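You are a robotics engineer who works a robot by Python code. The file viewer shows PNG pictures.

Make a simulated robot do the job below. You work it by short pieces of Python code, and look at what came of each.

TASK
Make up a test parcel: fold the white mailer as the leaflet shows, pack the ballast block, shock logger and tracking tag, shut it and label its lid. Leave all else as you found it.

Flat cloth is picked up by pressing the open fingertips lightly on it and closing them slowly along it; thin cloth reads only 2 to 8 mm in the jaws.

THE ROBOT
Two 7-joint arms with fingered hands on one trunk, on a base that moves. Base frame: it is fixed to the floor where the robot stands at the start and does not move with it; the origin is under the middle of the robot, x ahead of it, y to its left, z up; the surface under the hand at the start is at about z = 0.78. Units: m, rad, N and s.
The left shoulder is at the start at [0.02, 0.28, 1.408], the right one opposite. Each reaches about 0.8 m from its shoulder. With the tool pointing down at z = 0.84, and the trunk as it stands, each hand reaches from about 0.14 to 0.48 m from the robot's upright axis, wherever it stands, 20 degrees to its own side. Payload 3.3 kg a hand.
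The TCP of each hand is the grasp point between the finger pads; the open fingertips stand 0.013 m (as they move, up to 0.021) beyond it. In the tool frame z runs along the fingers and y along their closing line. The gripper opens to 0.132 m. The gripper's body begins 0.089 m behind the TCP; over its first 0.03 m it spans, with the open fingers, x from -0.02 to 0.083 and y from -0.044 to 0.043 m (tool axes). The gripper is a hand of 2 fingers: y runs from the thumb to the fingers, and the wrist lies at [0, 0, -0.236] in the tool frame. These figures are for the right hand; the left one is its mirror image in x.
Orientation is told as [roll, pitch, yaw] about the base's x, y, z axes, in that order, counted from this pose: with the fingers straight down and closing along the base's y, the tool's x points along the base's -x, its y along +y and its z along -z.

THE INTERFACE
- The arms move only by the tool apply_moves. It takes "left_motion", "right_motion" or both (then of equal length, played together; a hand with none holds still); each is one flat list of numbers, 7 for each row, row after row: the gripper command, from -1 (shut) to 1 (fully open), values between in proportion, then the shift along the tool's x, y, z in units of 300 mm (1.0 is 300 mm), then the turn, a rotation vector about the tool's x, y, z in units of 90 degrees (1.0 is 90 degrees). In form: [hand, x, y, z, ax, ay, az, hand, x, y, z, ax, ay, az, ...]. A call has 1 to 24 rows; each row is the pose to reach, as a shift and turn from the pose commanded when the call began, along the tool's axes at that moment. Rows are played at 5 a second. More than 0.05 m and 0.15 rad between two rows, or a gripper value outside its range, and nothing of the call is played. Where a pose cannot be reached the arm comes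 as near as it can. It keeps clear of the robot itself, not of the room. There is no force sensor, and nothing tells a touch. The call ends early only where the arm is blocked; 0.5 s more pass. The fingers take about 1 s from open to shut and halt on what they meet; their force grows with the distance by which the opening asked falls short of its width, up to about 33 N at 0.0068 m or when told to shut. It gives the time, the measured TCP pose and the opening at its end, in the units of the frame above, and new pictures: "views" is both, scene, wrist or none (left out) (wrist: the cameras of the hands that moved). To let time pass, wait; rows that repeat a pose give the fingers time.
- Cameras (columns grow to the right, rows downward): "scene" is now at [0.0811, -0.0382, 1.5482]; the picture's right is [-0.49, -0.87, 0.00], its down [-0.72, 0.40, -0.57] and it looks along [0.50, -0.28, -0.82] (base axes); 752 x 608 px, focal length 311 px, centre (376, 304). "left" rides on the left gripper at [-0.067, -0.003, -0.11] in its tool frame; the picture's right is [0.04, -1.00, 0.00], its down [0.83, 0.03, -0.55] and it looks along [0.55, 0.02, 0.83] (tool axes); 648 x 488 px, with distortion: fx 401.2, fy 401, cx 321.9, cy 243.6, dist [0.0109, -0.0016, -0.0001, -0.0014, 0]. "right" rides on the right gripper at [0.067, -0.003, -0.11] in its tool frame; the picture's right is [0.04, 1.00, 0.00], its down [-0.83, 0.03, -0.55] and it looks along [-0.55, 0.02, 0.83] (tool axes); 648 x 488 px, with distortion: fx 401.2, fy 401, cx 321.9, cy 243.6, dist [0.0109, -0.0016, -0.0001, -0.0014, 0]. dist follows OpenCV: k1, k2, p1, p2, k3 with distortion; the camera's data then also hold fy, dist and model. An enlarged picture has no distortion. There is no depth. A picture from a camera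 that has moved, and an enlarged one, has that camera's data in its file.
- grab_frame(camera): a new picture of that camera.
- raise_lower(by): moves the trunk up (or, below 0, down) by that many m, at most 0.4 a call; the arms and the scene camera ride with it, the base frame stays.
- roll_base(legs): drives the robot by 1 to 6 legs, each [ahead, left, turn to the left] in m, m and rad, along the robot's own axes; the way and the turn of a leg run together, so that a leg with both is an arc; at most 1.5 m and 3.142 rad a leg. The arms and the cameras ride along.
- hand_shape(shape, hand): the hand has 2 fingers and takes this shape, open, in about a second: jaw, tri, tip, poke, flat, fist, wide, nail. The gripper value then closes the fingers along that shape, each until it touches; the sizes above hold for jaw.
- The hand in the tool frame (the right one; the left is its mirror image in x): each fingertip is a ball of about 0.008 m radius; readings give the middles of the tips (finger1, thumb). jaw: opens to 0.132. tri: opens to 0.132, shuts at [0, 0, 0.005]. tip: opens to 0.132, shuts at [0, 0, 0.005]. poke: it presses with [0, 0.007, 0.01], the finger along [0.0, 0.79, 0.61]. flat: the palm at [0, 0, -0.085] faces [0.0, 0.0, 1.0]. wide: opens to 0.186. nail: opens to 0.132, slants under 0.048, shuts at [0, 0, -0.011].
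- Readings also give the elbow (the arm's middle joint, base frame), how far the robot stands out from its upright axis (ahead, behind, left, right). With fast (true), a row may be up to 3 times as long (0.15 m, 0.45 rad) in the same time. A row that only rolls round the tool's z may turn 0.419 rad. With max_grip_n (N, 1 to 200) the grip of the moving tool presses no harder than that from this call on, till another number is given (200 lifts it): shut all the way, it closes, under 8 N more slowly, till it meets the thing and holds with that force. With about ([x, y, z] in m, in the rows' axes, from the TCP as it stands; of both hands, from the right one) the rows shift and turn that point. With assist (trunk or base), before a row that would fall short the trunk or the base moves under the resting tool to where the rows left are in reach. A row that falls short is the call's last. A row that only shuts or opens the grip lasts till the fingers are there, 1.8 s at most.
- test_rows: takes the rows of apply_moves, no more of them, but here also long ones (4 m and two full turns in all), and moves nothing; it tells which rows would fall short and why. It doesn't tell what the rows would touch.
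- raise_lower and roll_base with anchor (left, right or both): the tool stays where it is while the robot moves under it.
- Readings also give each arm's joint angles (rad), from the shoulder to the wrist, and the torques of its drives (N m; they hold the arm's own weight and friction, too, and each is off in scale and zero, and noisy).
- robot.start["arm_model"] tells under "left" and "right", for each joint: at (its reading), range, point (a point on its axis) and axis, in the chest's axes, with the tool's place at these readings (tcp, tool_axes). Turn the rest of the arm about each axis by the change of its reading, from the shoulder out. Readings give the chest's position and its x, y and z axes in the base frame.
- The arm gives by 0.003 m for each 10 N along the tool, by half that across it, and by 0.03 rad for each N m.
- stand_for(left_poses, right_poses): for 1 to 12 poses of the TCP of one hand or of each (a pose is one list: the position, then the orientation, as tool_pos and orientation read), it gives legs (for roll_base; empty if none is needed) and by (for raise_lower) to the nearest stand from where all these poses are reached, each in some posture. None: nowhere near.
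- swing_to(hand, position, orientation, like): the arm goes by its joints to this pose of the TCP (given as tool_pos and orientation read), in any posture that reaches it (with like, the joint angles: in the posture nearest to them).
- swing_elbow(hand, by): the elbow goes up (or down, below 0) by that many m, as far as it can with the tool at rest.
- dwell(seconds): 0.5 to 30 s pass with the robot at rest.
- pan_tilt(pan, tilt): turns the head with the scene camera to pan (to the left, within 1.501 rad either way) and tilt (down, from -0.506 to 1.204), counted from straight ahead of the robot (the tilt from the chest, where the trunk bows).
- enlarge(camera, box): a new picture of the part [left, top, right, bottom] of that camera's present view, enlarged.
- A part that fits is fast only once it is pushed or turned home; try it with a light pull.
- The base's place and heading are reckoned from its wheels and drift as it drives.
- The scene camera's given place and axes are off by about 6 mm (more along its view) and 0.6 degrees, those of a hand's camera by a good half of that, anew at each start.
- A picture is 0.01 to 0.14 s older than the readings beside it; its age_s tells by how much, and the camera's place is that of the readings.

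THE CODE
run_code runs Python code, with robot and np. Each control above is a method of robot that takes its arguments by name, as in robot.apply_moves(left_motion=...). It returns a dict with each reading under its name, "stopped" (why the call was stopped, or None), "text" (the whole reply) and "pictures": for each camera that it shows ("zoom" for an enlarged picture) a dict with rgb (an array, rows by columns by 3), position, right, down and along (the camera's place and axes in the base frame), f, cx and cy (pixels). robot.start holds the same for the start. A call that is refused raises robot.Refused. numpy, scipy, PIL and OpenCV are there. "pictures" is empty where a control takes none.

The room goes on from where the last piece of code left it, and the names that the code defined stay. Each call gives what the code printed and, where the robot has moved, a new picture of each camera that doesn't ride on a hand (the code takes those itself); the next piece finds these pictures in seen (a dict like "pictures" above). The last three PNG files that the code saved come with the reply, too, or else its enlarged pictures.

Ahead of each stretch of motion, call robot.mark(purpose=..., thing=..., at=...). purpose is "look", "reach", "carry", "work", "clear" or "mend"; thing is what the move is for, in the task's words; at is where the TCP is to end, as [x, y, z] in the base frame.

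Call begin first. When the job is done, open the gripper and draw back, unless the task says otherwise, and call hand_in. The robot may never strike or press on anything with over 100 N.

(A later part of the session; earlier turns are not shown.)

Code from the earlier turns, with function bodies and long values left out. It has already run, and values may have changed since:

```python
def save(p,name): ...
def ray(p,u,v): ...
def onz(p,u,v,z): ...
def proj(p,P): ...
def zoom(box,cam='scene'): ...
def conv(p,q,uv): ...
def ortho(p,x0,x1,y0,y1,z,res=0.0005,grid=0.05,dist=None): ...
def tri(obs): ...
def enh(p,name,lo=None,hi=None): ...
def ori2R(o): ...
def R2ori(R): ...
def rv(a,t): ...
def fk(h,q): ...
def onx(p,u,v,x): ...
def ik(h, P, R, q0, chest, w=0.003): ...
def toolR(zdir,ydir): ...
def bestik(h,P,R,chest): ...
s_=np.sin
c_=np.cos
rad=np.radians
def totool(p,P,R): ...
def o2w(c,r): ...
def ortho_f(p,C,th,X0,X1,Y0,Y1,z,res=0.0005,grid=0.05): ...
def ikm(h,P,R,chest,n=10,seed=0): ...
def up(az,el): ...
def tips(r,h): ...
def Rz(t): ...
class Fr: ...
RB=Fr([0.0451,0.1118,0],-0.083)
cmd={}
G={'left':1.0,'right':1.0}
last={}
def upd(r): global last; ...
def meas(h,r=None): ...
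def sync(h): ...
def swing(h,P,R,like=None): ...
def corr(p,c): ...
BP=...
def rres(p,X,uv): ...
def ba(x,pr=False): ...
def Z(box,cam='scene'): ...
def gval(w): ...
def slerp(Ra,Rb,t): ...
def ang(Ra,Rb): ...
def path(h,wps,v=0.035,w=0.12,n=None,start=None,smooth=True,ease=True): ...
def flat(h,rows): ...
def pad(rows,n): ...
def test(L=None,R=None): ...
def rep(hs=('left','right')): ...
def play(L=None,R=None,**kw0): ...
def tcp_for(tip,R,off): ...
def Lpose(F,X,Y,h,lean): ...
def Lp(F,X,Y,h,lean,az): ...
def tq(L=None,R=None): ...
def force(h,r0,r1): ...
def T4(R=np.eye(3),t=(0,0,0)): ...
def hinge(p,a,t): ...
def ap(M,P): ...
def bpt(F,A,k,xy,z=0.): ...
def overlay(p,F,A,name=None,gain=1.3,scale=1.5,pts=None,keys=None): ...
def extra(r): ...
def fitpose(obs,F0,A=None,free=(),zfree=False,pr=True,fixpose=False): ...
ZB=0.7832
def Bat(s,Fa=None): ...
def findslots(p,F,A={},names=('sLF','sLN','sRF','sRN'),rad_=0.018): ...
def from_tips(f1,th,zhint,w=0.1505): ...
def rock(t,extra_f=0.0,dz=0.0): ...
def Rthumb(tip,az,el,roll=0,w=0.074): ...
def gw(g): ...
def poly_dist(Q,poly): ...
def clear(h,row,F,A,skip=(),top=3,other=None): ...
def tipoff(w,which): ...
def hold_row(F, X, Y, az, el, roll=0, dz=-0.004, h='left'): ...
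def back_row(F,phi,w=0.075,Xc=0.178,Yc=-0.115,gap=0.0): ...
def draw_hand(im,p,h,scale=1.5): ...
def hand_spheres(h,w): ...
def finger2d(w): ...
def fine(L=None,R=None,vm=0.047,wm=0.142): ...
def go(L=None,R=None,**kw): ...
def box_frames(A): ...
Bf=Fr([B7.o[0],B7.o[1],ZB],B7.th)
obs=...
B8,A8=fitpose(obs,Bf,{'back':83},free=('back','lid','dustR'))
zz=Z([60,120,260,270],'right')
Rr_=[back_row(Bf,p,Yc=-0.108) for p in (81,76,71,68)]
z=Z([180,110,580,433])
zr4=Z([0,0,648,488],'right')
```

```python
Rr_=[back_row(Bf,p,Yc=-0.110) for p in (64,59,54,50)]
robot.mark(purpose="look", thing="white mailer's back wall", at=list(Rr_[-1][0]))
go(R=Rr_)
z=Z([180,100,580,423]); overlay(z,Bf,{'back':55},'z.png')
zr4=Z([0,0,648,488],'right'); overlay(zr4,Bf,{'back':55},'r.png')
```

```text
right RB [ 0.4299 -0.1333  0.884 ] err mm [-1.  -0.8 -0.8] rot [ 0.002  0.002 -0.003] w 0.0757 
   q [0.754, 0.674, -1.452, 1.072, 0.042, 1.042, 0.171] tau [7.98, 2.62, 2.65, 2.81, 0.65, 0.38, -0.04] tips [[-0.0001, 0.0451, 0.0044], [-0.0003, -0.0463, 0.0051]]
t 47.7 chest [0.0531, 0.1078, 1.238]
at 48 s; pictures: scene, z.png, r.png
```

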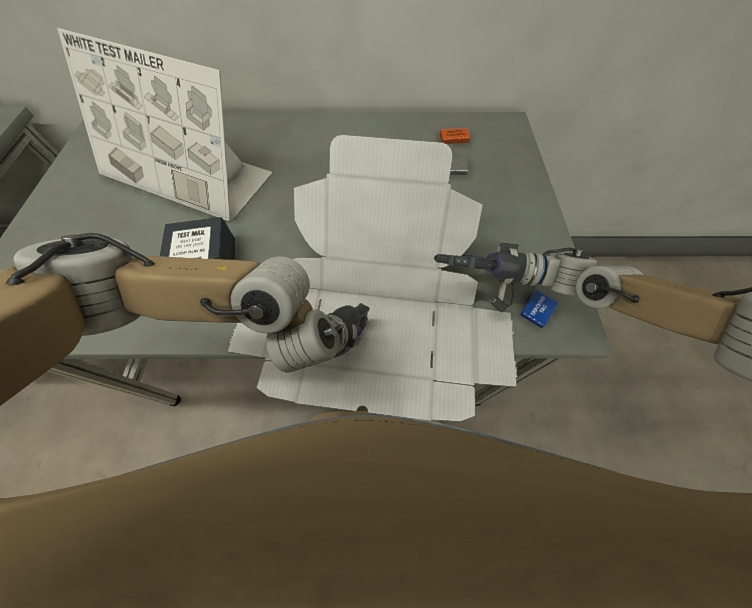

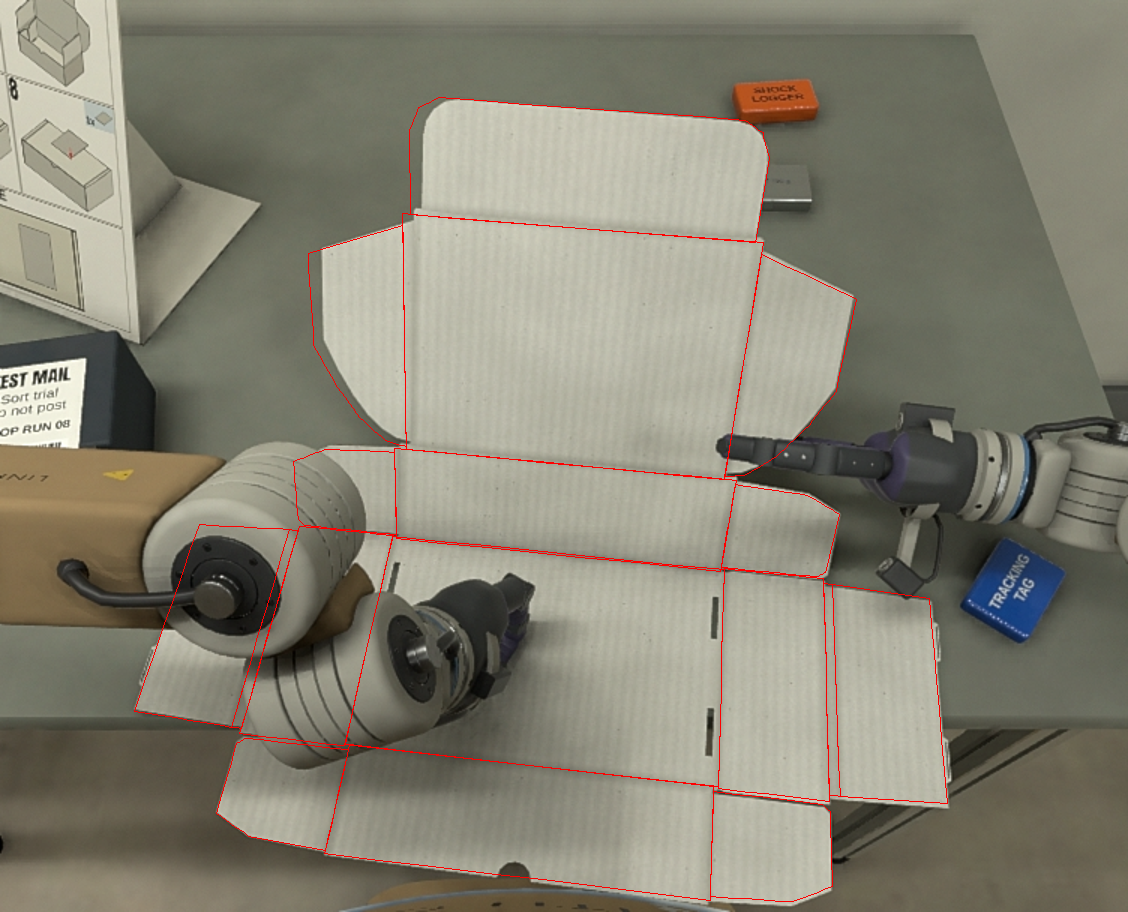

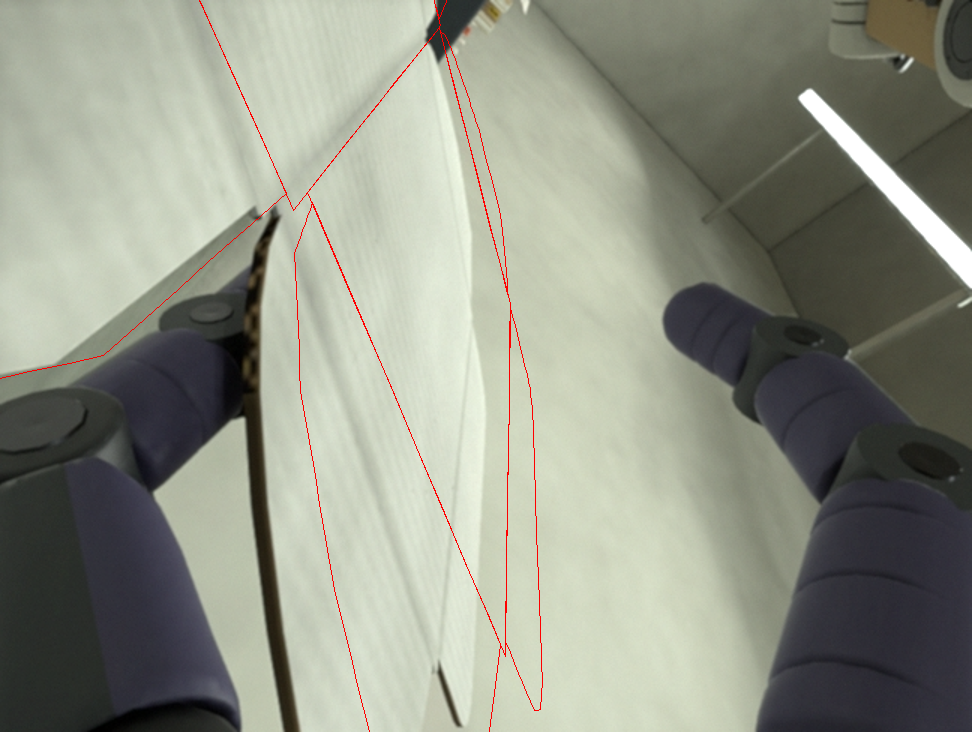

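```python
Rr_=[back_row(Bf,p,Yc=-0.112) for p in (46,41,36,32)]
robot.mark(purpose="look", thing="white mailer's back wall", at=list(Rr_[-1][0]))
go(R=Rr_)
z=Z([180,100,580,423]); overlay(z,Bf,{'back':35},'z.png')
zr4=Z([0,0,648,488],'right'); overlay(zr4,Bf,{'back':35},'r.png')
```

```text
right RB [ 0.4632 -0.1372  0.8676] err mm [-0.8 -0.1 -0.9] rot [0.006 0.002 0.001] w 0.0758 
   q [0.684, 0.604, -1.279, 0.963, -0.08, 0.993, 0.468] tau [8.41, 2.8, 2.35, 3.38, 0.72, 0.34, -0.09] tips [[-0.0001, 0.0451, 0.0044], [-0.0003, -0.0463, 0.0051]]
t 49.0 chest [0.053, 0.1079, 1.2381]
at 49 s; pictures: scene, z.png, r.png
```

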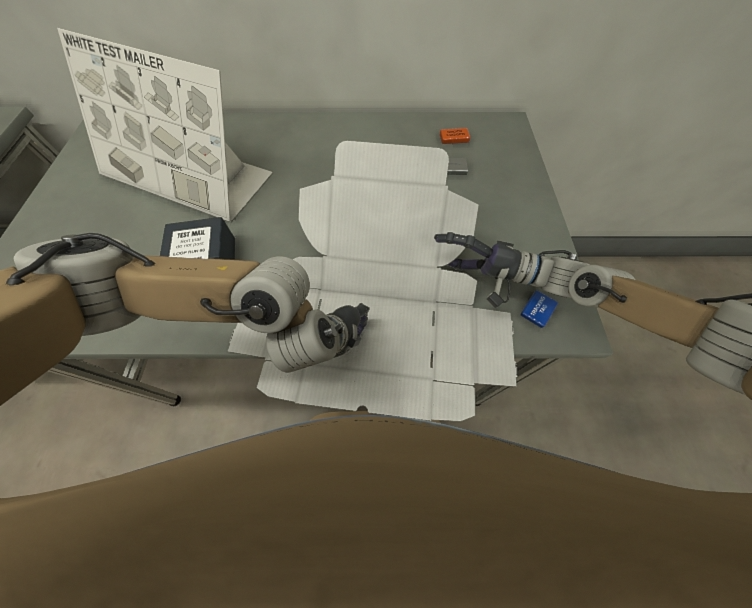

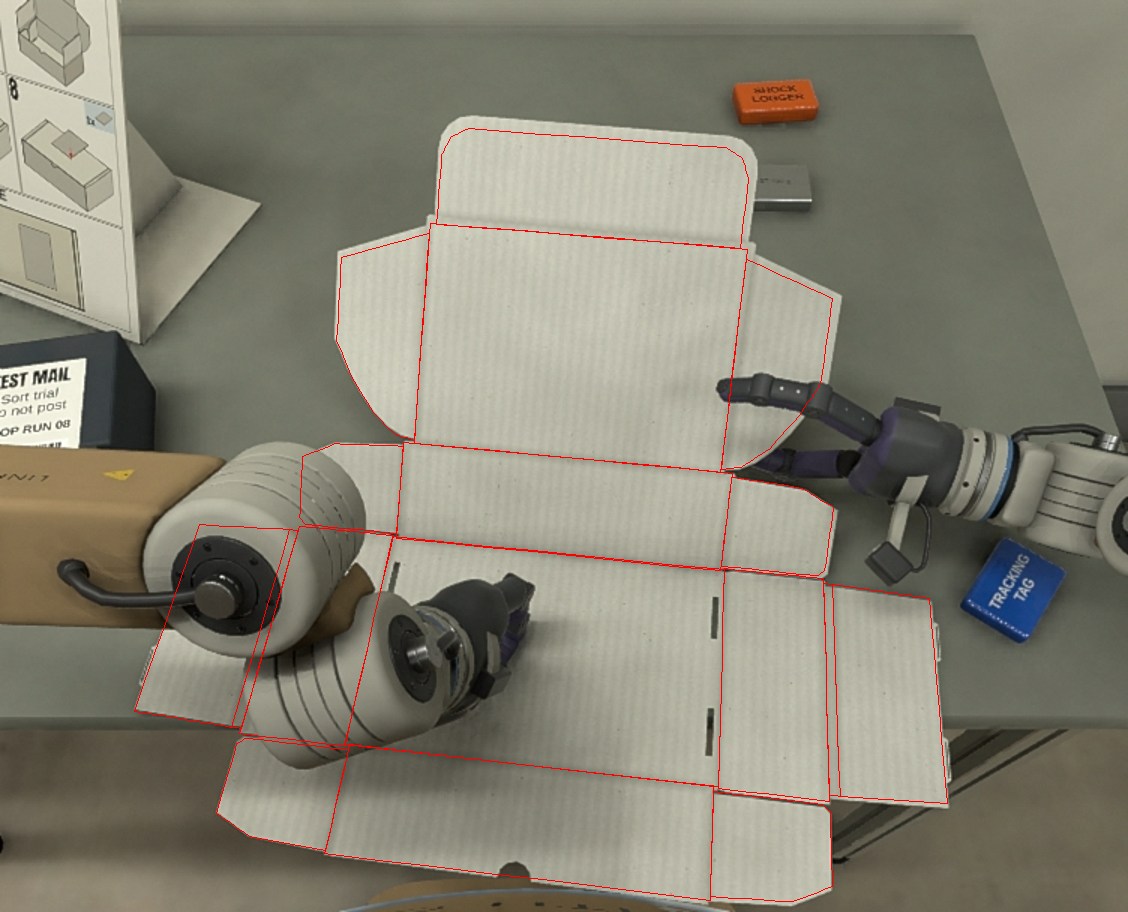

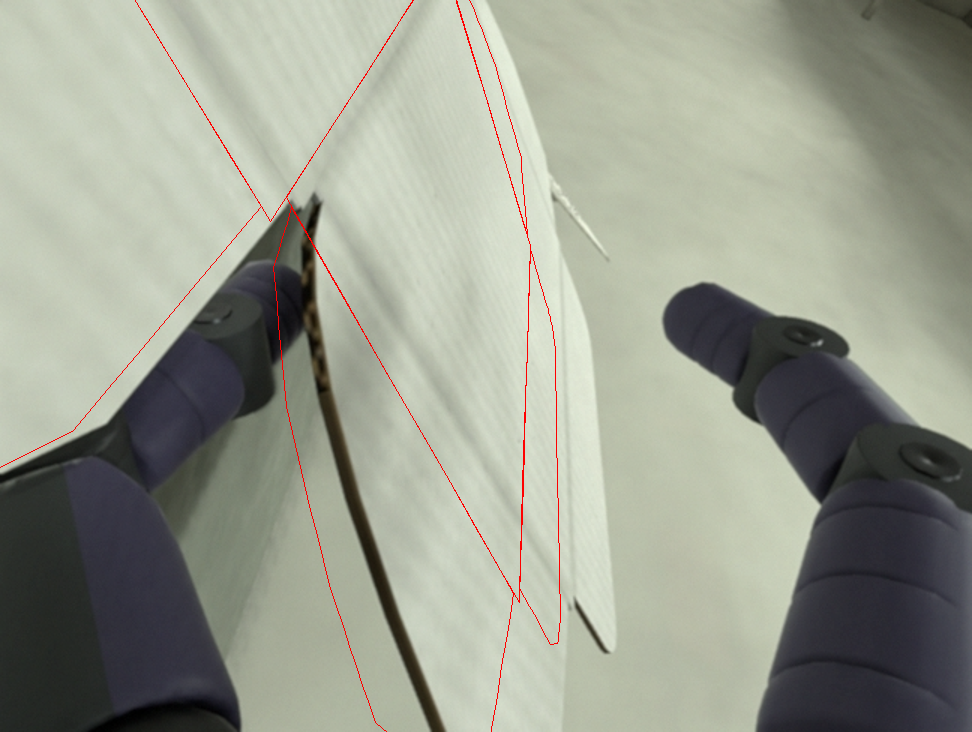

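```python
obs=[(z,'base',BP['p4'],(948,803),1.5),(z,'base',BP['p2'],(135,710),1.5),(z,'dustR',BP['dR'],(841,297),1.5),(z,'dustL',BP['dL'],(337,251),1.5),(z,'base',BP['sRN'],(709,732),1.5),(z,'feR',BP['eR'],(832,887),1.5),(z,'feL',BP['eL'],(217,812),1.5),(z,'lid',(0.314,0.115),(428,215),1.5),(z,'lid',(0.314,-0.115),(756,244),1.5),(z,'beR',(0.137,-0.2),(837,510),1.5),
(zr4,'back',(0.155,-0.1235),(297,208),1.5),(zr4,'lid',(0.314,-0.115),(571,606),1.5),(zr4,'lid',(0.157,-0.115),(320,200),1.5)]
B8,A8=fitpose(obs,Bf,{'back':38},free=('back','lid','dustR'))
```

```text
pose RB [ 0.3232 -0.0061  0.7832] th deg -7.26 {'back': np.float64(39.9), 'lid': np.float64(-0.4), 'dustR': np.float64(-0.6)} res mm [1.5 1.2 0.5 1.1 1.7 0.6 0.8 1.4 1.2 0.3 1.  1.1 0.2]
at 49 s; pictures: none, as the robot has not moved
```

```python
FREE=[('right',[0.059,-0.049,-0.044,1.936,-0.112,-1.997,-1.422],[4.98,-0.91,-0.46,6.93,-0.02,-0.01,-0.07]),
('right',[0.068,-0.019,-0.087,1.946,-0.03,-2.012,-1.457],[4.95,-0.62,-0.35,6.83,-0.03,-0.02,-0.06]),
('right',[-0.024,1.187,-0.557,1.679,-0.093,0.658,0.812],[4.28,6.65,2.95,2.92,0.75,0.45,-0.07]),
('right',[0.337,0.88,-0.735,1.417,-0.298,0.56,0.677],[6.54,5.36,3.19,4.8,0.67,0.35,-0.02]),
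('right',[0.721,0.581,-1.077,0.824,-0.461,0.927,0.503],[8.58,2.81,2.45,3.52,0.38,0.44,-0.01]),
('right',[0.855,0.36,-1.304,0.49,-0.374,1.166,0.482],[9.51,1.4,1.73,2.31,0.39,0.45,-0.08]),
('right',[0.684,0.604,-1.279,0.963,-0.08,0.993,0.468],[8.41,2.8,2.35,3.38,0.72,0.34,-0.09]),
('left',[1.372,-0.136,-1.653,1.272,-1.459,-0.176,-1.735],[13.02,-2.34,4.63,0.87,0.09,0.01,0.02]),
('left',[1.429,0.705,-1.936,2.012,-1.197,-0.295,-1.869],[11.48,-0.96,4.15,1.31,-0.02,0.06,0.03]),
('left',[1.899,0.771,-1.737,2.306,-1.463,0.197,-1.616],[9.63,-2.24,4.33,-0.87,0.1,-0.06,-0.04]),
('left',[1.377,0.002,-2.079,1.271,-0.66,-0.562,-2.238],[14.45,-1.74,4.34,0.11,0.66,-0.33,0.0]),
('left',[1.377,0.024,-2.047,1.447,-0.808,-0.656,-2.079],[12.74,-1.67,4.51,0.2,0.48,-0.33,-0.03])]
def greg(h,q):
    p,R,pts,axs=fk(h,q); cs=[(pts[3],3),(pts[4],4),(pts[5],5),(pts[5]+R[:,2]*0.1,7)]
    return np.array([[ (np.cross(axs[j],c-pts[j])[2]*9.81 if j<n else 0) for c,n in cs] for j in range(7)])
SG=np.array([0.4,0.4,0.25,0.25,0.1,0.05,0.04])
def gfit():
    A=np.vstack([greg(h,q)/SG[:,None] for h,q,t in FREE]); b=np.concatenate([np.array(t)/SG for h,q,t in FREE])
    m=np.linalg.lstsq(A,b,rcond=None)[0]; return m,(A@m-b).reshape(-1,7)*SG
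GM,res=gfit(); print(GM); print(res.round(2))
def fext(h,q,t,off=(0,0,0)):
    p,R,pts,axs=fk(h,q); p=p+R@np.array(off); J=np.array([np.cross(a,p-pt) for a,pt in zip(axs,pts)])
    dt=np.array(t)-greg(h,q)@GM; return np.linalg.lstsq(J/SG[:,None],dt/SG,rcond=None)[0]
def F_(h,off=(0,0,0)): return fext(h,last[h+'_joint angles'],last[h+'_joint torques'],off).round(1)
for n,q,t in [(73,[1.112,0.84,-1.866,1.503,-0.03,0.716,-0.513],[7.86,0.63,3.1,3.27,0.7,0.79,-0.07]),(110,[1.0,1.004,-1.946,1.95,0.143,0.169,-0.848],[5.63,0.37,2.59,7.19,0.85,0.93,-0.17]),(85,[1.033,0.904,-1.841,1.604,0.044,0.63,-0.45],[7.5,1.65,2.73,3.1,0.57,0.39,-0.03]),(68,[0.913,0.799,-1.684,1.337,0.061,0.874,-0.145],[7.79,2.53,3.15,2.74,0.89,0.44,-0.03]),(50,[0.754,0.674,-1.452,1.072,0.042,1.042,0.171],[7.98,2.62,2.65,2.81,0.65,0.38,-0.04])]:
    print(n,fext('right',q,t,(0,-0.046,0.005)).round(2),(np.array(t)-greg('right',q)@GM).round(2))
print(F_('left'),F_('right'))
```

```text
[1.5733 1.1178 0.4328 0.5615]
[[ 1.29  0.13  0.21 -2.33  0.02  0.01  0.07]
 [ 1.37 -0.06  0.28 -2.25  0.03  0.02  0.06]
 [ 0.82  1.55  1.84 -0.81  0.07 -0.08  0.07]
 [ 1.12  0.47  1.4  -2.    0.06  0.07  0.02]
 [ 2.08  0.3   1.11 -1.45  0.12  0.04  0.01]
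 [ 2.28  0.06  0.86 -1.03  0.1   0.01  0.08]
 [ 1.52  0.02  1.4  -1.49 -0.04  0.06  0.09]
 [-1.89  1.09  0.08 -0.23 -0.09 -0.01 -0.02]
 [-1.9   1.29  0.23 -0.29  0.02 -0.06 -0.03]
 [-0.76  1.39  0.11 -0.1  -0.1   0.05  0.04]
 [-2.45  0.88  0.09 -0.36 -0.24  0.08 -0.  ]
 [-1.44  0.82  0.13  0.01 -0.19  0.07  0.03]]
73 [-1.92  3.36 -1.13] [-1.95 -1.28 -1.62  2.08 -0.12  0.46 -0.07]
110 [-1.48  4.48 -0.03] [-1.44 -2.06 -1.34  4.61 -0.01  0.59 -0.17]
85 [-0.71  2.72 -2.03] [-1.41 -0.7  -1.83  1.51 -0.28  0.06 -0.03]
68 [-0.68  1.65 -0.79] [-1.79 -0.14 -1.31  1.34  0.08  0.1  -0.03]
50 [-0.53  1.92 -1.22] [-1.82 -0.26 -1.36  1.25 -0.09  0.02 -0.04]
[  4.1  -1.7 -11.2] [-0.5  2.2 -1.2]
at 49 s; pictures: none, as the robot has not moved
```

```python
Bf=Fr([B8.o[0],B8.o[1],ZB],B8.th)
def front_row(F,phi,w=0.075,r=0.056,Yc=-0.100,gap=0.0):
    M=box_frames({'front':phi})['front']; tip=F.p(ap(M,[-0.082-r,Yc,-0.003-0.0085-gap]))
    pe=np.interp(phi,[-20,0,75,100,165],[0,0,68,84,95])
    psi=rad(np.interp(phi,[0,60,110,165],[20,28,36,42])); eps=rad(np.interp(phi,[0,45,90],[4,0,-4]))
    z=np.array([s_(psi),c_(psi),0])*c_(eps)+np.array([0,0,-s_(eps)])
    R=F.r(rv([0,1,0],rad(pe))@toolR(z,[0,0,1]))
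    return (tip-R@tipoff(w,'t'),R,gval(w))
def hold2(F,X,Y,w,lean=0,az=0,dz=-0.004):
    R=F.r(toolR(up(az,90-lean),[-s_(rad(az)),c_(rad(az)),0])); return (F.p([X,Y,0.007+dz])-R@[0,0,0.005],R,gval(w))
H4=hold2(Bf,0.018,0.04,0.10,lean=3)
for phi in(0,20,45,70,90,110,130,150,163):
    row=front_row(Bf,phi); A={'back':40,'front':phi}
    print(phi,RB.inv(row[0]),clear('right',row,Bf,A,skip=('ttip','tdist'),other=H4,top=4),'| L',clear('left',H4,Bf,A,skip=('ttip','ftip','tdist','fdist'),top=2))
P,R=cmd['right']; g=G['right']
F0=front_row(Bf,0,gap=0.012)
W1=(P-R[:,2]*0.095+[0,0,0.012],R,g)
F0a=(F0[0]-F0[1][:,2]*0.075+RB.R@[-0.015,0,0],F0[1],g)
W2=(RB.p([0.30,-0.25,0.885]),slerp(R,F0[1],0.5),g)
W3=(F0a[0]+[0,0,0.045],F0[1],g)
Rr_=path('right',[W1,W2,W3,F0a,F0],v=0.038)
P,R=cmd['left']
L=path('left',[(P+[0,0,0.022],R,-0.9),(H4[0]+[0,0,0.024],H4[1],H4[2]),(H4[0]+[0,0,0.008],H4[1],H4[2])],v=0.02,w=0.13)+[H4]
print(len(L),len(Rr_))
for a,b in zip(pad(L,len(Rr_)),Rr_): print(clear('right',b,Bf,{'back':40},other=a),'| L',clear('left',a,Bf,{'back':40},top=2))
print(tq(L,Rr_+[front_row(Bf,p) for p in range(0,165,20)]))
```

```text
0 [ 0.1729 -0.0894  0.8179] thub2-front 1, thub2-feR 2, tprox-feR 2, tmid-feR 4 | L fhub2-base 14, thub2-base 14
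20 [ 0.1863 -0.0924  0.8357] thub2-front 2, thub2-feR 3, tmid-feR 5, tprox-feR 6 | L fhub2-base 14, thub2-base 14
45 [ 0.2105 -0.097   0.8505] thub2-front 3, thub2-feR 4, tmid-feR 7, tmid-front 8 | L fhub2-base 14, thub2-base 14
70 [ 0.2393 -0.1021  0.8543] thub2-front 5, thub2-feR 5, tmid-feR 9, tmid-front 10 | L fhub2-base 14, thub2-base 14
90 [ 0.2616 -0.106   0.8518] thub2-front 6, thub2-feR 7, tmid-feR 12, tmid-front 12 | L fhub2-base 14, thub2-base 14
110 [ 0.2827 -0.1084  0.846 ] thub2-front 9, thub2-feR 10, tmid-feR 15, tmid-front 15 | L fhub2-base 14, thub2-base 14
130 [ 0.3016 -0.1106  0.8368] thub2-front 11, thub2-feR 12, tmid-feR 19, tmid-front 19 | L fhub2-base 14, thub2-base 14
150 [ 0.3169 -0.1124  0.8217] thub2-front 13, thub2-feR 14, tmid-feR 21, tmid-front 21 | L fhub2-base 14, thub2-base 14
163 [ 0.3241 -0.1131  0.8094] thub2-front 13, ftip-base 13, thub2-feR 14, ftip-table 16 | L fhub2-base 14, thub2-base 14
14 16
ttip-dustR 8, thub2-dustR 9, tdist-dustR 9 | L ftip-base 1, ftip-table 4
ttip-dustR 9, thub2-beR 15, tdist-beR 15 | L ftip-base 8, ftip-table 11
ttip-beR 15, tdist-beR 17, thub2-beR 18 | L ftip-base 9, ftip-table 12
ttip-beR 19, tdist-beR 24, thub2-beR 30 | L ftip-base 8, ftip-table 11
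thub1-inR 33, thub1-table 35, tmid-inR 38 | L ftip-base 8, ftip-table 11
thub1-inR 34, thub1-table 36, tmid-inR 38 | L ftip-base 8, ftip-table 11
thub1-inR 32, thub1-table 34, tmid-inR 36 | L ftip-base 9, ftip-table 12
thub1-inR 26, tmid-inR 31, thub2-inR 35 | L ftip-base 10, ftip-table 13
thub1-inR 22, tmid-inR 26, thub2-inR 29 | L ftip-base 12, ftip-table 15
thub2-feR 29, tdist-feR 29, ttip-feR 31 | L ftip-base 14, ftip-table 17
thub2-feR 21, tdist-feR 23, tmid-feR 25 | L ftip-base 16, ftip-table 19
ttip-feR 19, tdist-feR 22, thub2-feR 25 | L ftip-base 11, ttip-base 11
ttip-feR 16, tdist-feR 20, thub2-feR 23 | L ftip-base 3, ttip-base 3
ttip-feR 12, tdist-feR 16, thub2-feR 19 | L ftip-base -5, ttip-base -5
ttip-front 10, tdist-feR 12, tdist-front 12 | L ftip-base -5, ttip-base -5
tprox-feR 7, ttip-front 12, palm-feR 13 | L ftip-base -5, ttip-base -5
every row is in reach
at 49 s; pictures: scene
```

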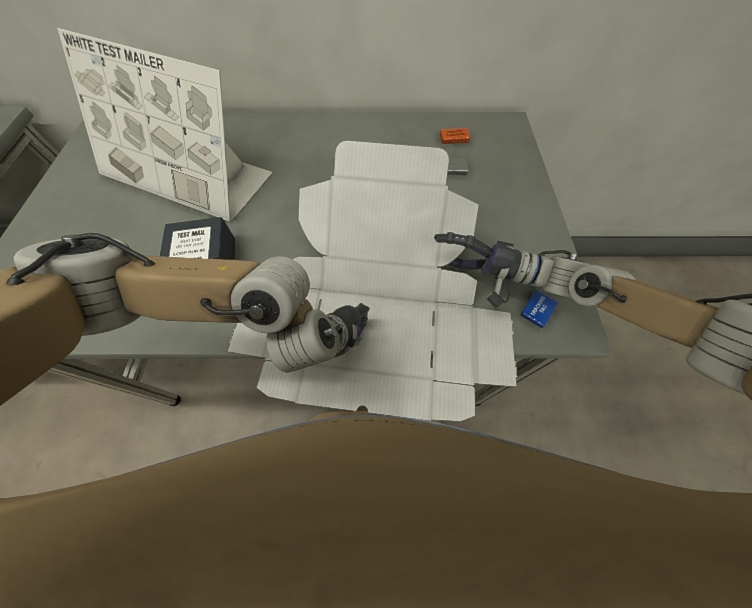

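```python
P,R=cmd['left']
L=[(P,R,-1)]*2+path('left',[(P+[0,0,0.03],R,-0.9),(H4[0]+[0,0,0.03],H4[1],H4[2]),(H4[0]+[0,0,0.009],H4[1],H4[2])],v=0.022,w=0.135)+[H4]
robot.mark(purpose="reach", thing="white mailer's front wall", at=list(F0[0]))
go(L,Rr_); print(F_('left'),Bf.inv(tips(last,'left')))
z=Z([180,130,580,453]); overlay(z,Bf,{'back':40},'z.png')
zr4=Z([0,0,648,488],'right'); overlay(zr4,Bf,{'back':40},'r.png')
```

```text
left RB [0.3452 0.031  0.7951] err mm [-0.6 -0.4  3.9] rot [ 0.005  0.005 -0.   ] w 0.0978 
   q [1.388, -0.12, -1.913, 1.337, -1.208, -0.168, -1.801] tau [8.64, -1.06, 1.86, 0.19, 0.43, -0.21, -0.05] tips [[0.0, 0.0603, 0.0048], [-0.0001, -0.0573, 0.0034]]
right RB [ 0.1739 -0.0882  0.8045] err mm [ 1.1  1.2 -1.4] rot [ 0.001  0.    -0.001] w 0.0758 
   q [-0.138, 0.782, -1.3, 1.646, 0.347, 0.607, 0.262] tau [0.6, 3.19, 0.03, 6.32, 0.21, 0.46, -0.03] tips [[-0.0001, 0.0451, 0.0044], [-0.0003, -0.0463, 0.0051]]
t 52.7 chest [0.0507, 0.1067, 1.2408]
[  1.7  -1.1 -12.1] [[ 0.0174  0.0999  0.0073]
 [ 0.0174 -0.0177  0.0083]]
at 53 s; pictures: scene, z.png, r.png
```

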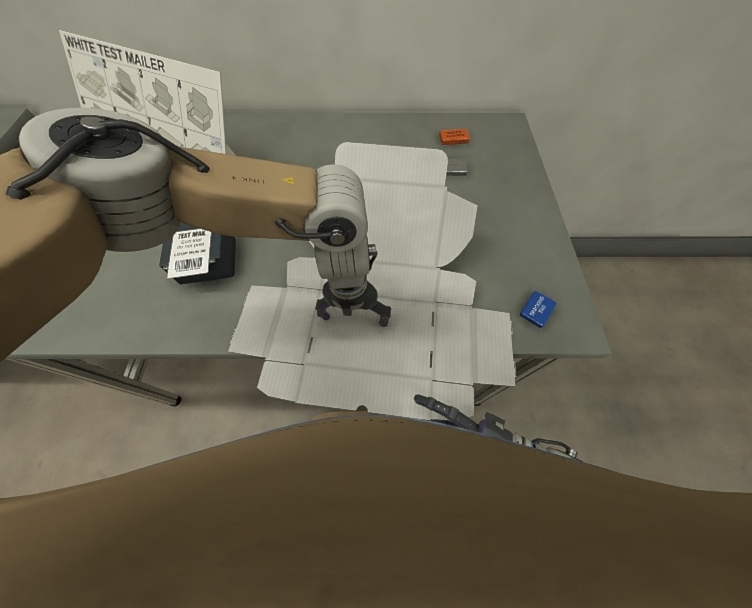

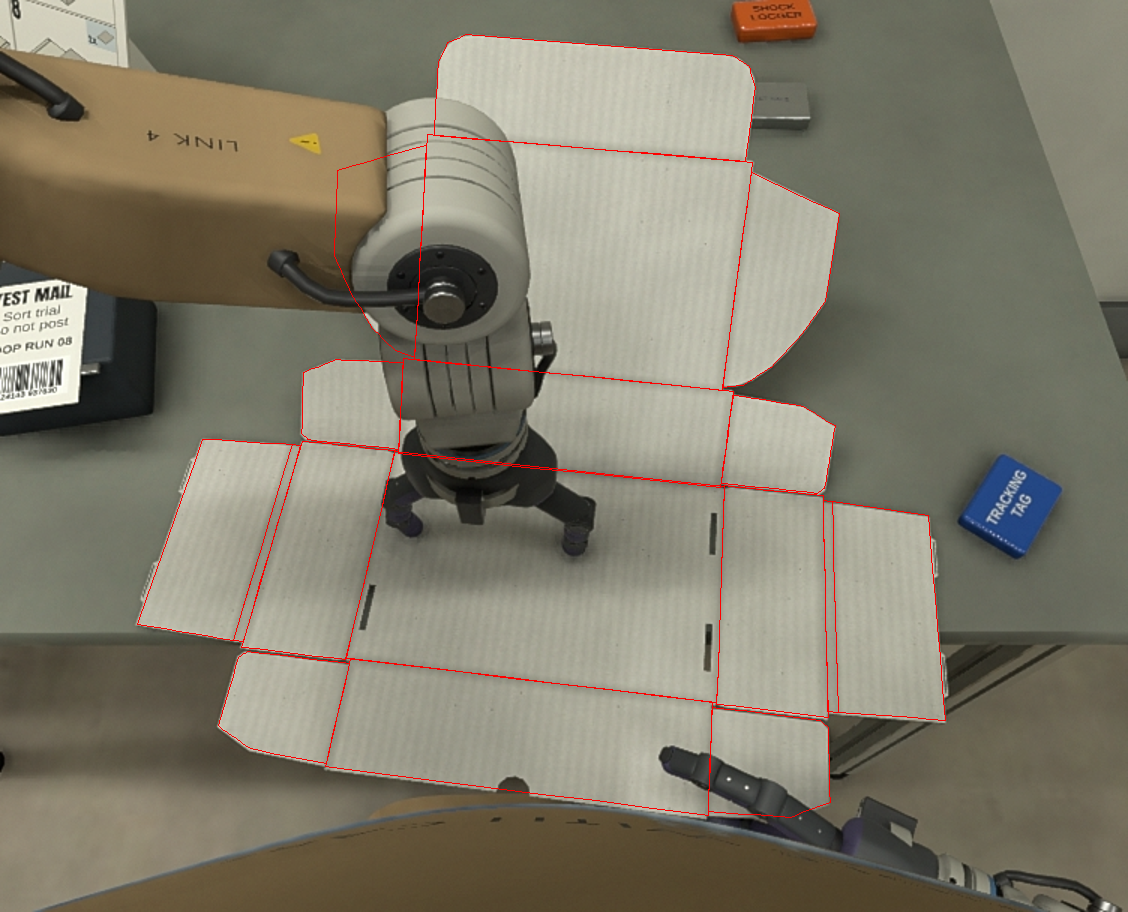

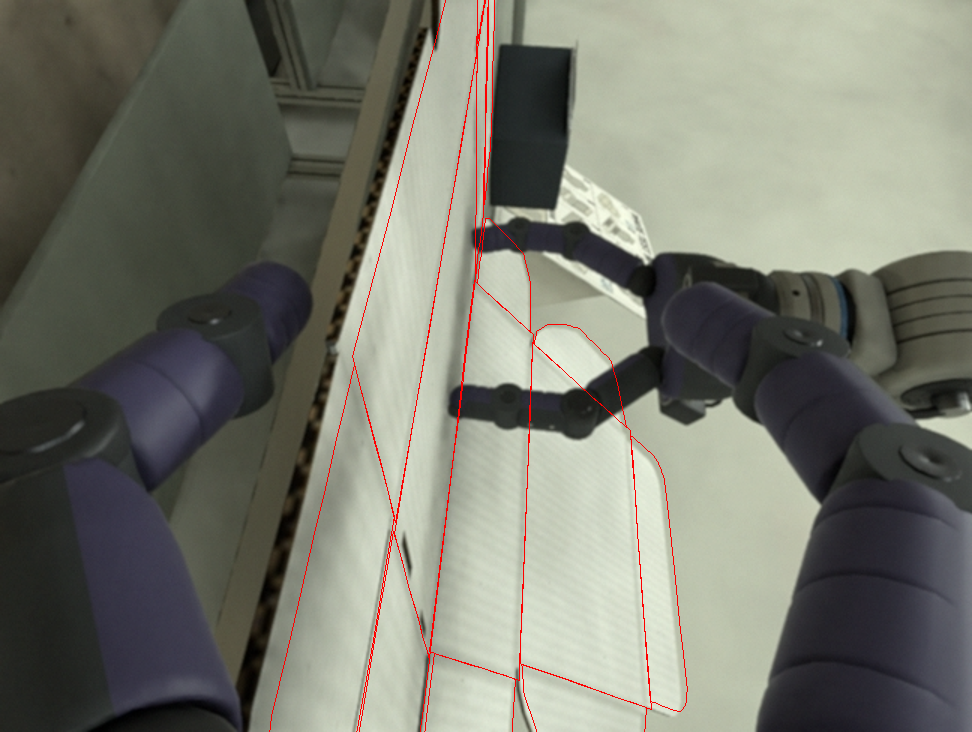

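```python
def tres(h): return (np.array(last[h+'_joint torques'])-greg(h,last[h+'_joint angles'])@GM).round(2)
print(tres('right'))
Rr_=[front_row(Bf,p) for p in (0,7,15,23,31,39,47,55,63,71,80,89,98,107,116,122)]
robot.mark(purpose="work", thing="white mailer's front wall", at=list(front_row(Bf,160)[0]))
go(R=Rr_); print(tres('right'),F_('right'),F_('left'))
z=Z([220,220,540,440]); overlay(z,Bf,{'back':40,'front':122},'z.png')
zr4=Z([0,0,648,488],'right'); overlay(zr4,Bf,{'back':40,'front':122},'r.png')
```

```text
[ 0.14  0.04 -0.6   2.59 -0.11 -0.07 -0.03]
right RB [ 0.2929 -0.109   0.8416] err mm [-1.4  0.8  0.3] rot [ 0.011  0.009 -0.002] w 0.0743 
   q [0.443, 0.946, -1.073, 2.051, -0.553, -0.138, 2.197] tau [5.34, 4.03, 2.98, 2.36, 0.94, -0.52, -0.14] tips [[-0.0001, 0.0451, 0.0044], [-0.0003, -0.0463, 0.0051]]
t 56.4 chest [0.0516, 0.1082, 1.238]
[-0.81  0.53 -1.04 -0.99  0.27 -0.85 -0.14] [ 3.3  3.1 -5.9] [ -0.7  -1.6 -13.9]
at 56 s; pictures: scene, z.png, r.png
```

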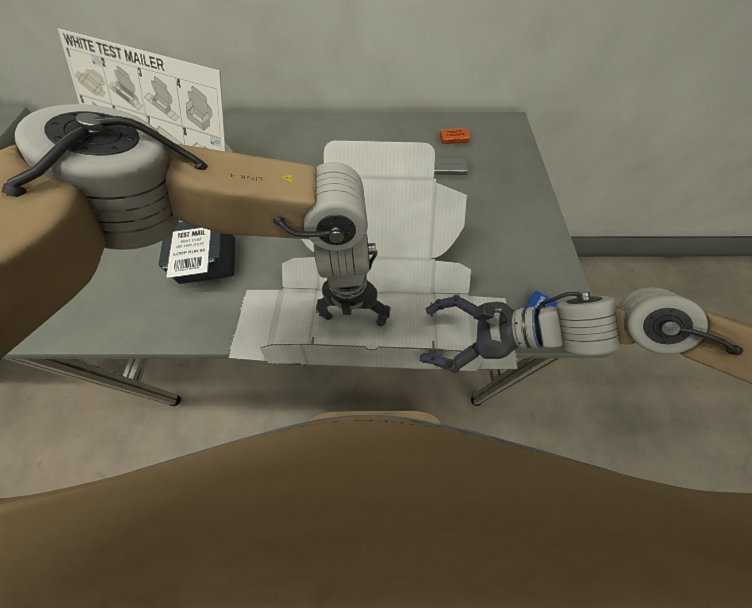

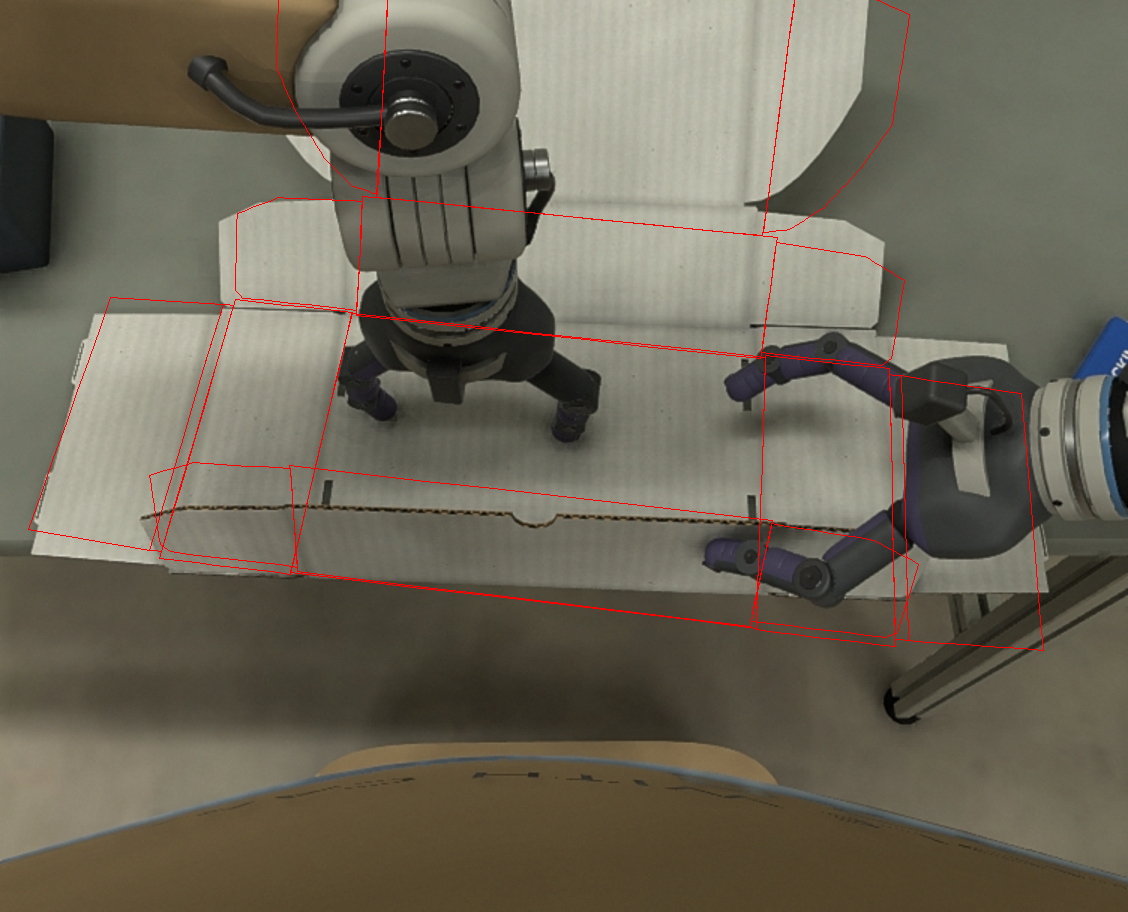

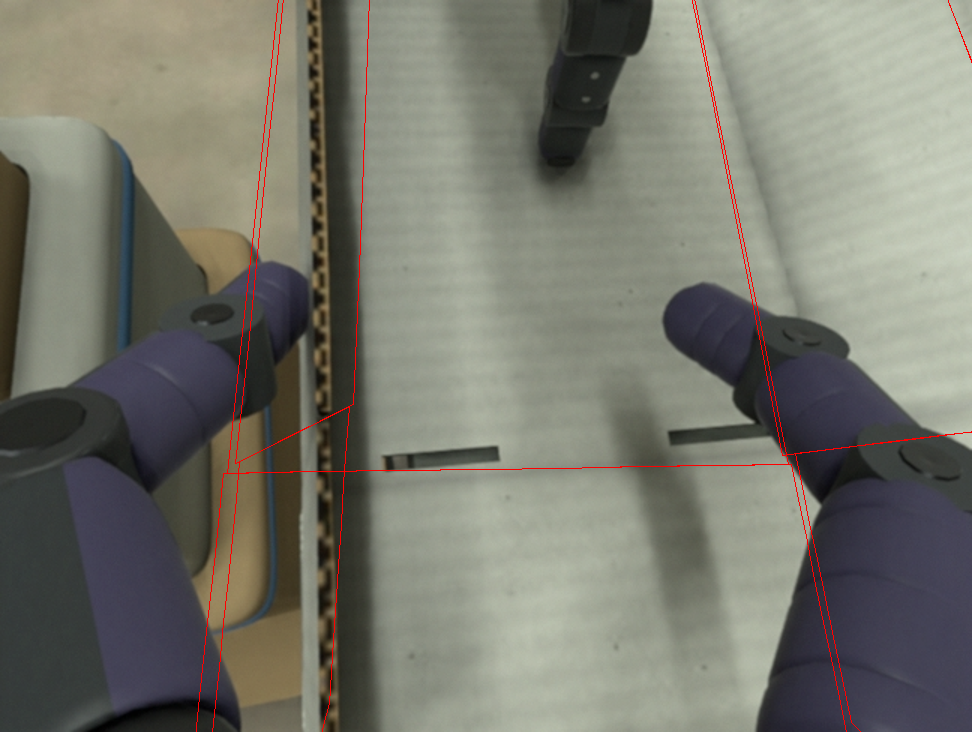

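```python
obs=[(z,'base',BP['p4'],(1047,591),1.5),(z,'base',BP['p2'],(32,553),1.5),(z,'base',BP['p1'],(94,314),1.5),(z,'base',BP['p3'],(1006,345),1.5),(z,'beR',(0.137,-0.2),(884,242),1.5),(z,'beL',(0.137,0.2),(219,221),1.5),
(z,'front',(-0.154,0.0105),(513,514),1.5),(z,'front',(-0.154,-0.0105),(557,515),1.5),(z,'feL',(-0.149,0.175),(188,507),1.5),(zr4,'base',BP['sRN'],(442,458),1.5),(zr4,'front',(-0.154,-0.1235),(332,412),1.5)]
B9,A9=fitpose(obs,Bf,{'back':40,'front':110},free=('back','front'))
print(ap(np.linalg.inv(box_frames(A9)['front']),B9.inv(tips(last,'right'))),B9.inv(tips(last,'left')))
zl4=Z([0,0,648,488],'left'); overlay(zl4,B9,A9,'l.png')
```

```text
pose RB [ 0.3329 -0.0071  0.7832] th deg -2.52 {'back': np.float64(38.7), 'front': np.float64(101.3)} res mm [0.5 0.6 1.3 0.5 0.1 0.5 0.8 0.7 1.5 0.6 1.3]
[[-0.1592 -0.1064  0.0767]
 [-0.1346 -0.0932 -0.0103]] [[ 0.0152  0.0912  0.0092]
 [ 0.0068 -0.0137  0.0075]]
at 56 s; pictures: l.png
```

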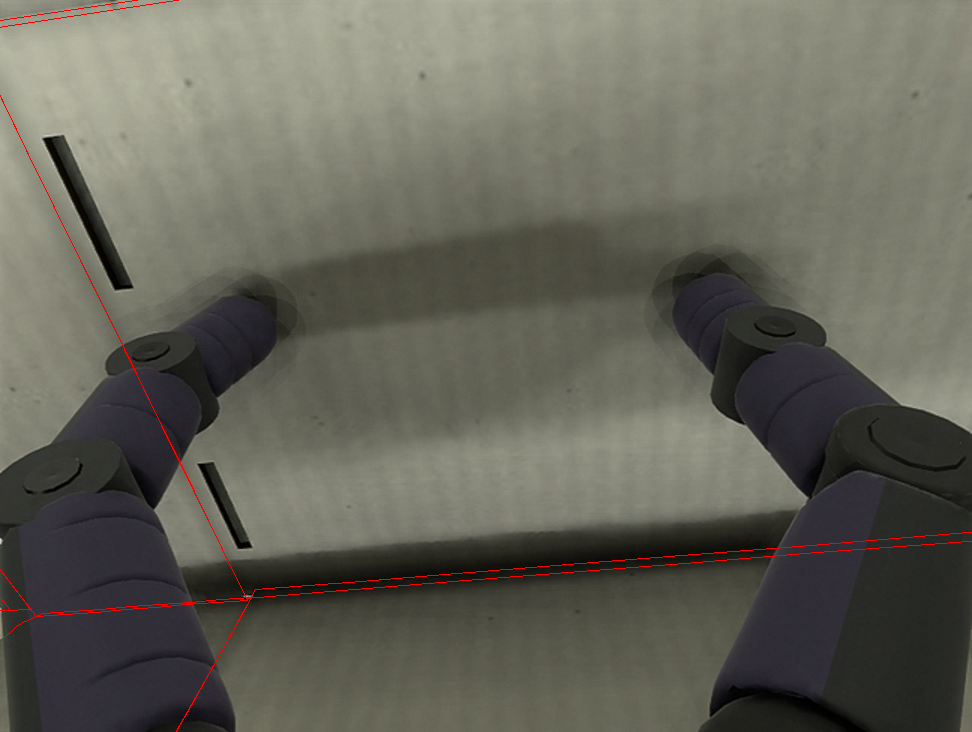

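```python
Bf=Fr([B9.o[0],B9.o[1],ZB],B9.th)
P,R=cmd['left']; H5=(P-[0,0,0.003],R,G['left'])
Rr_=[cmd['right']+(G['right'],)]+[front_row(Bf,p,r=0.054,Yc=-0.094) for p in (104,110,117,124,130)]
robot.mark(purpose="work", thing="white mailer's front wall", at=list(front_row(Bf,160)[0]))
go([H5],Rr_); print(tres('right'),F_('right'),F_('left'))
z=Z([220,220,540,440]); overlay(z,Bf,{'back':40,'front':130},'z.png')
zr4=Z([0,0,648,488],'right'); overlay(zr4,Bf,{'back':40,'front':130},'r.png')
```

```text
left RB [0.3458 0.0313 0.7965] err mm [-0.1 -0.1  8.3] rot [ 0.003  0.003 -0.002] w 0.0906 
   q [1.395, -0.117, -1.908, 1.351, -1.213, -0.169, -1.794] tau [5.08, -1.97, 0.36, -0.03, 0.52, 0.26, -0.02] tips [[-0.0005, 0.0541, 0.0057], [0.0002, -0.0526, 0.0051]]
right RB [ 0.3171 -0.1074  0.8354] err mm [-1.9 -0.3  0.1] rot [0.006 0.002 0.   ] w 0.0757 
   q [0.572, 0.86, -1.082, 1.89, -0.702, -0.026, 2.187] tau [7.54, 2.68, 3.82, 2.69, 1.53, -0.11, -0.09] tips [[-0.0001, 0.0451, 0.0044], [0.0007, -0.0467, 0.0043]]
t 58.1 chest [0.0513, 0.1079, 1.238]
[ 0.05 -0.27 -0.61 -0.35  0.89 -0.44 -0.09] [ 3.6  4.8 -4.1] [  0.4  -1.8 -21. ]
at 58 s; pictures: scene, z.png, r.png
```

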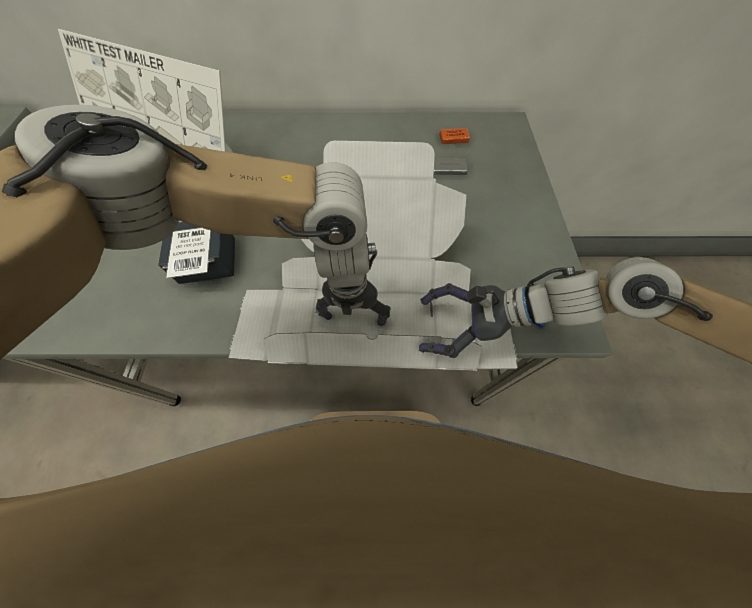

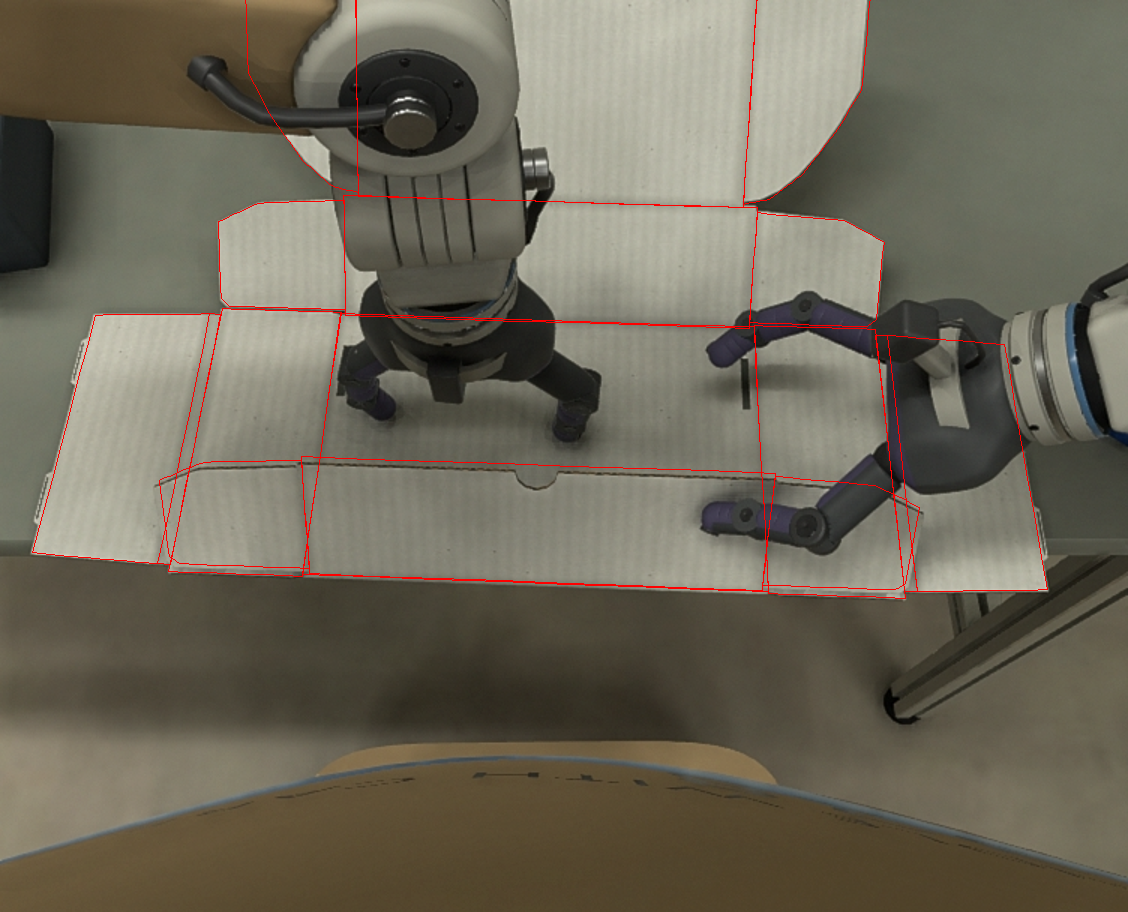

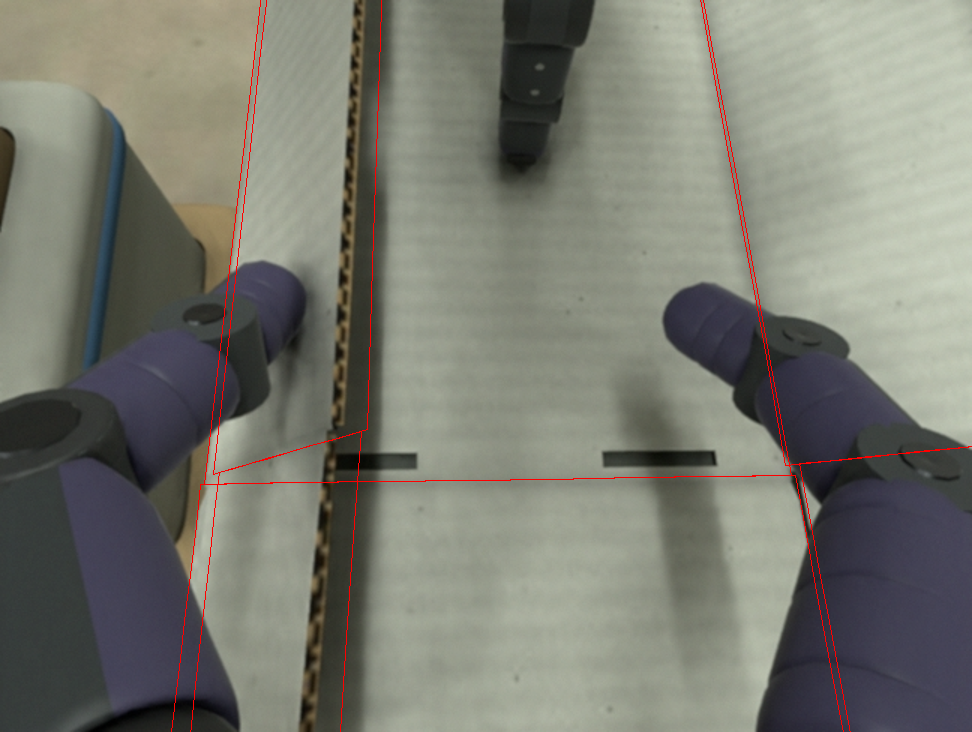

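```python
Rr_=[front_row(Bf,p,r=0.054,Yc=-0.094) for p in (136,143,150,156,161)]
go(R=Rr_); print(tres('right'),F_('right'),F_('left'))
z=Z([220,220,540,440]); overlay(z,Bf,{'back':40,'front':158},'z.png')
zr4=Z([0,0,648,488],'right'); overlay(zr4,Bf,{'back':40,'front':158},'r.png')
```

```text
right RB [ 0.3359 -0.1059  0.8186] err mm [-4.1  1.8  7.9] rot [0.018 0.032 0.002] w 0.0771 
   q [0.681, 0.756, -1.107, 1.693, -0.848, 0.049, 2.248] tau [6.6, 4.68, 2.07, -5.74, 0.99, -2.92, -0.64] tips [[-0.0001, 0.0451, 0.0044], [0.0002, -0.0523, 0.0044]]
t 59.5 chest [0.0497, 0.1079, 1.2376]
[-2.14  2.35 -2.55 -8.54  0.45 -3.26 -0.64] [  9.3   2.9 -18.2] [ -1.9  -0.8 -19.6]
at 59 s; pictures: scene, z.png, r.png
```

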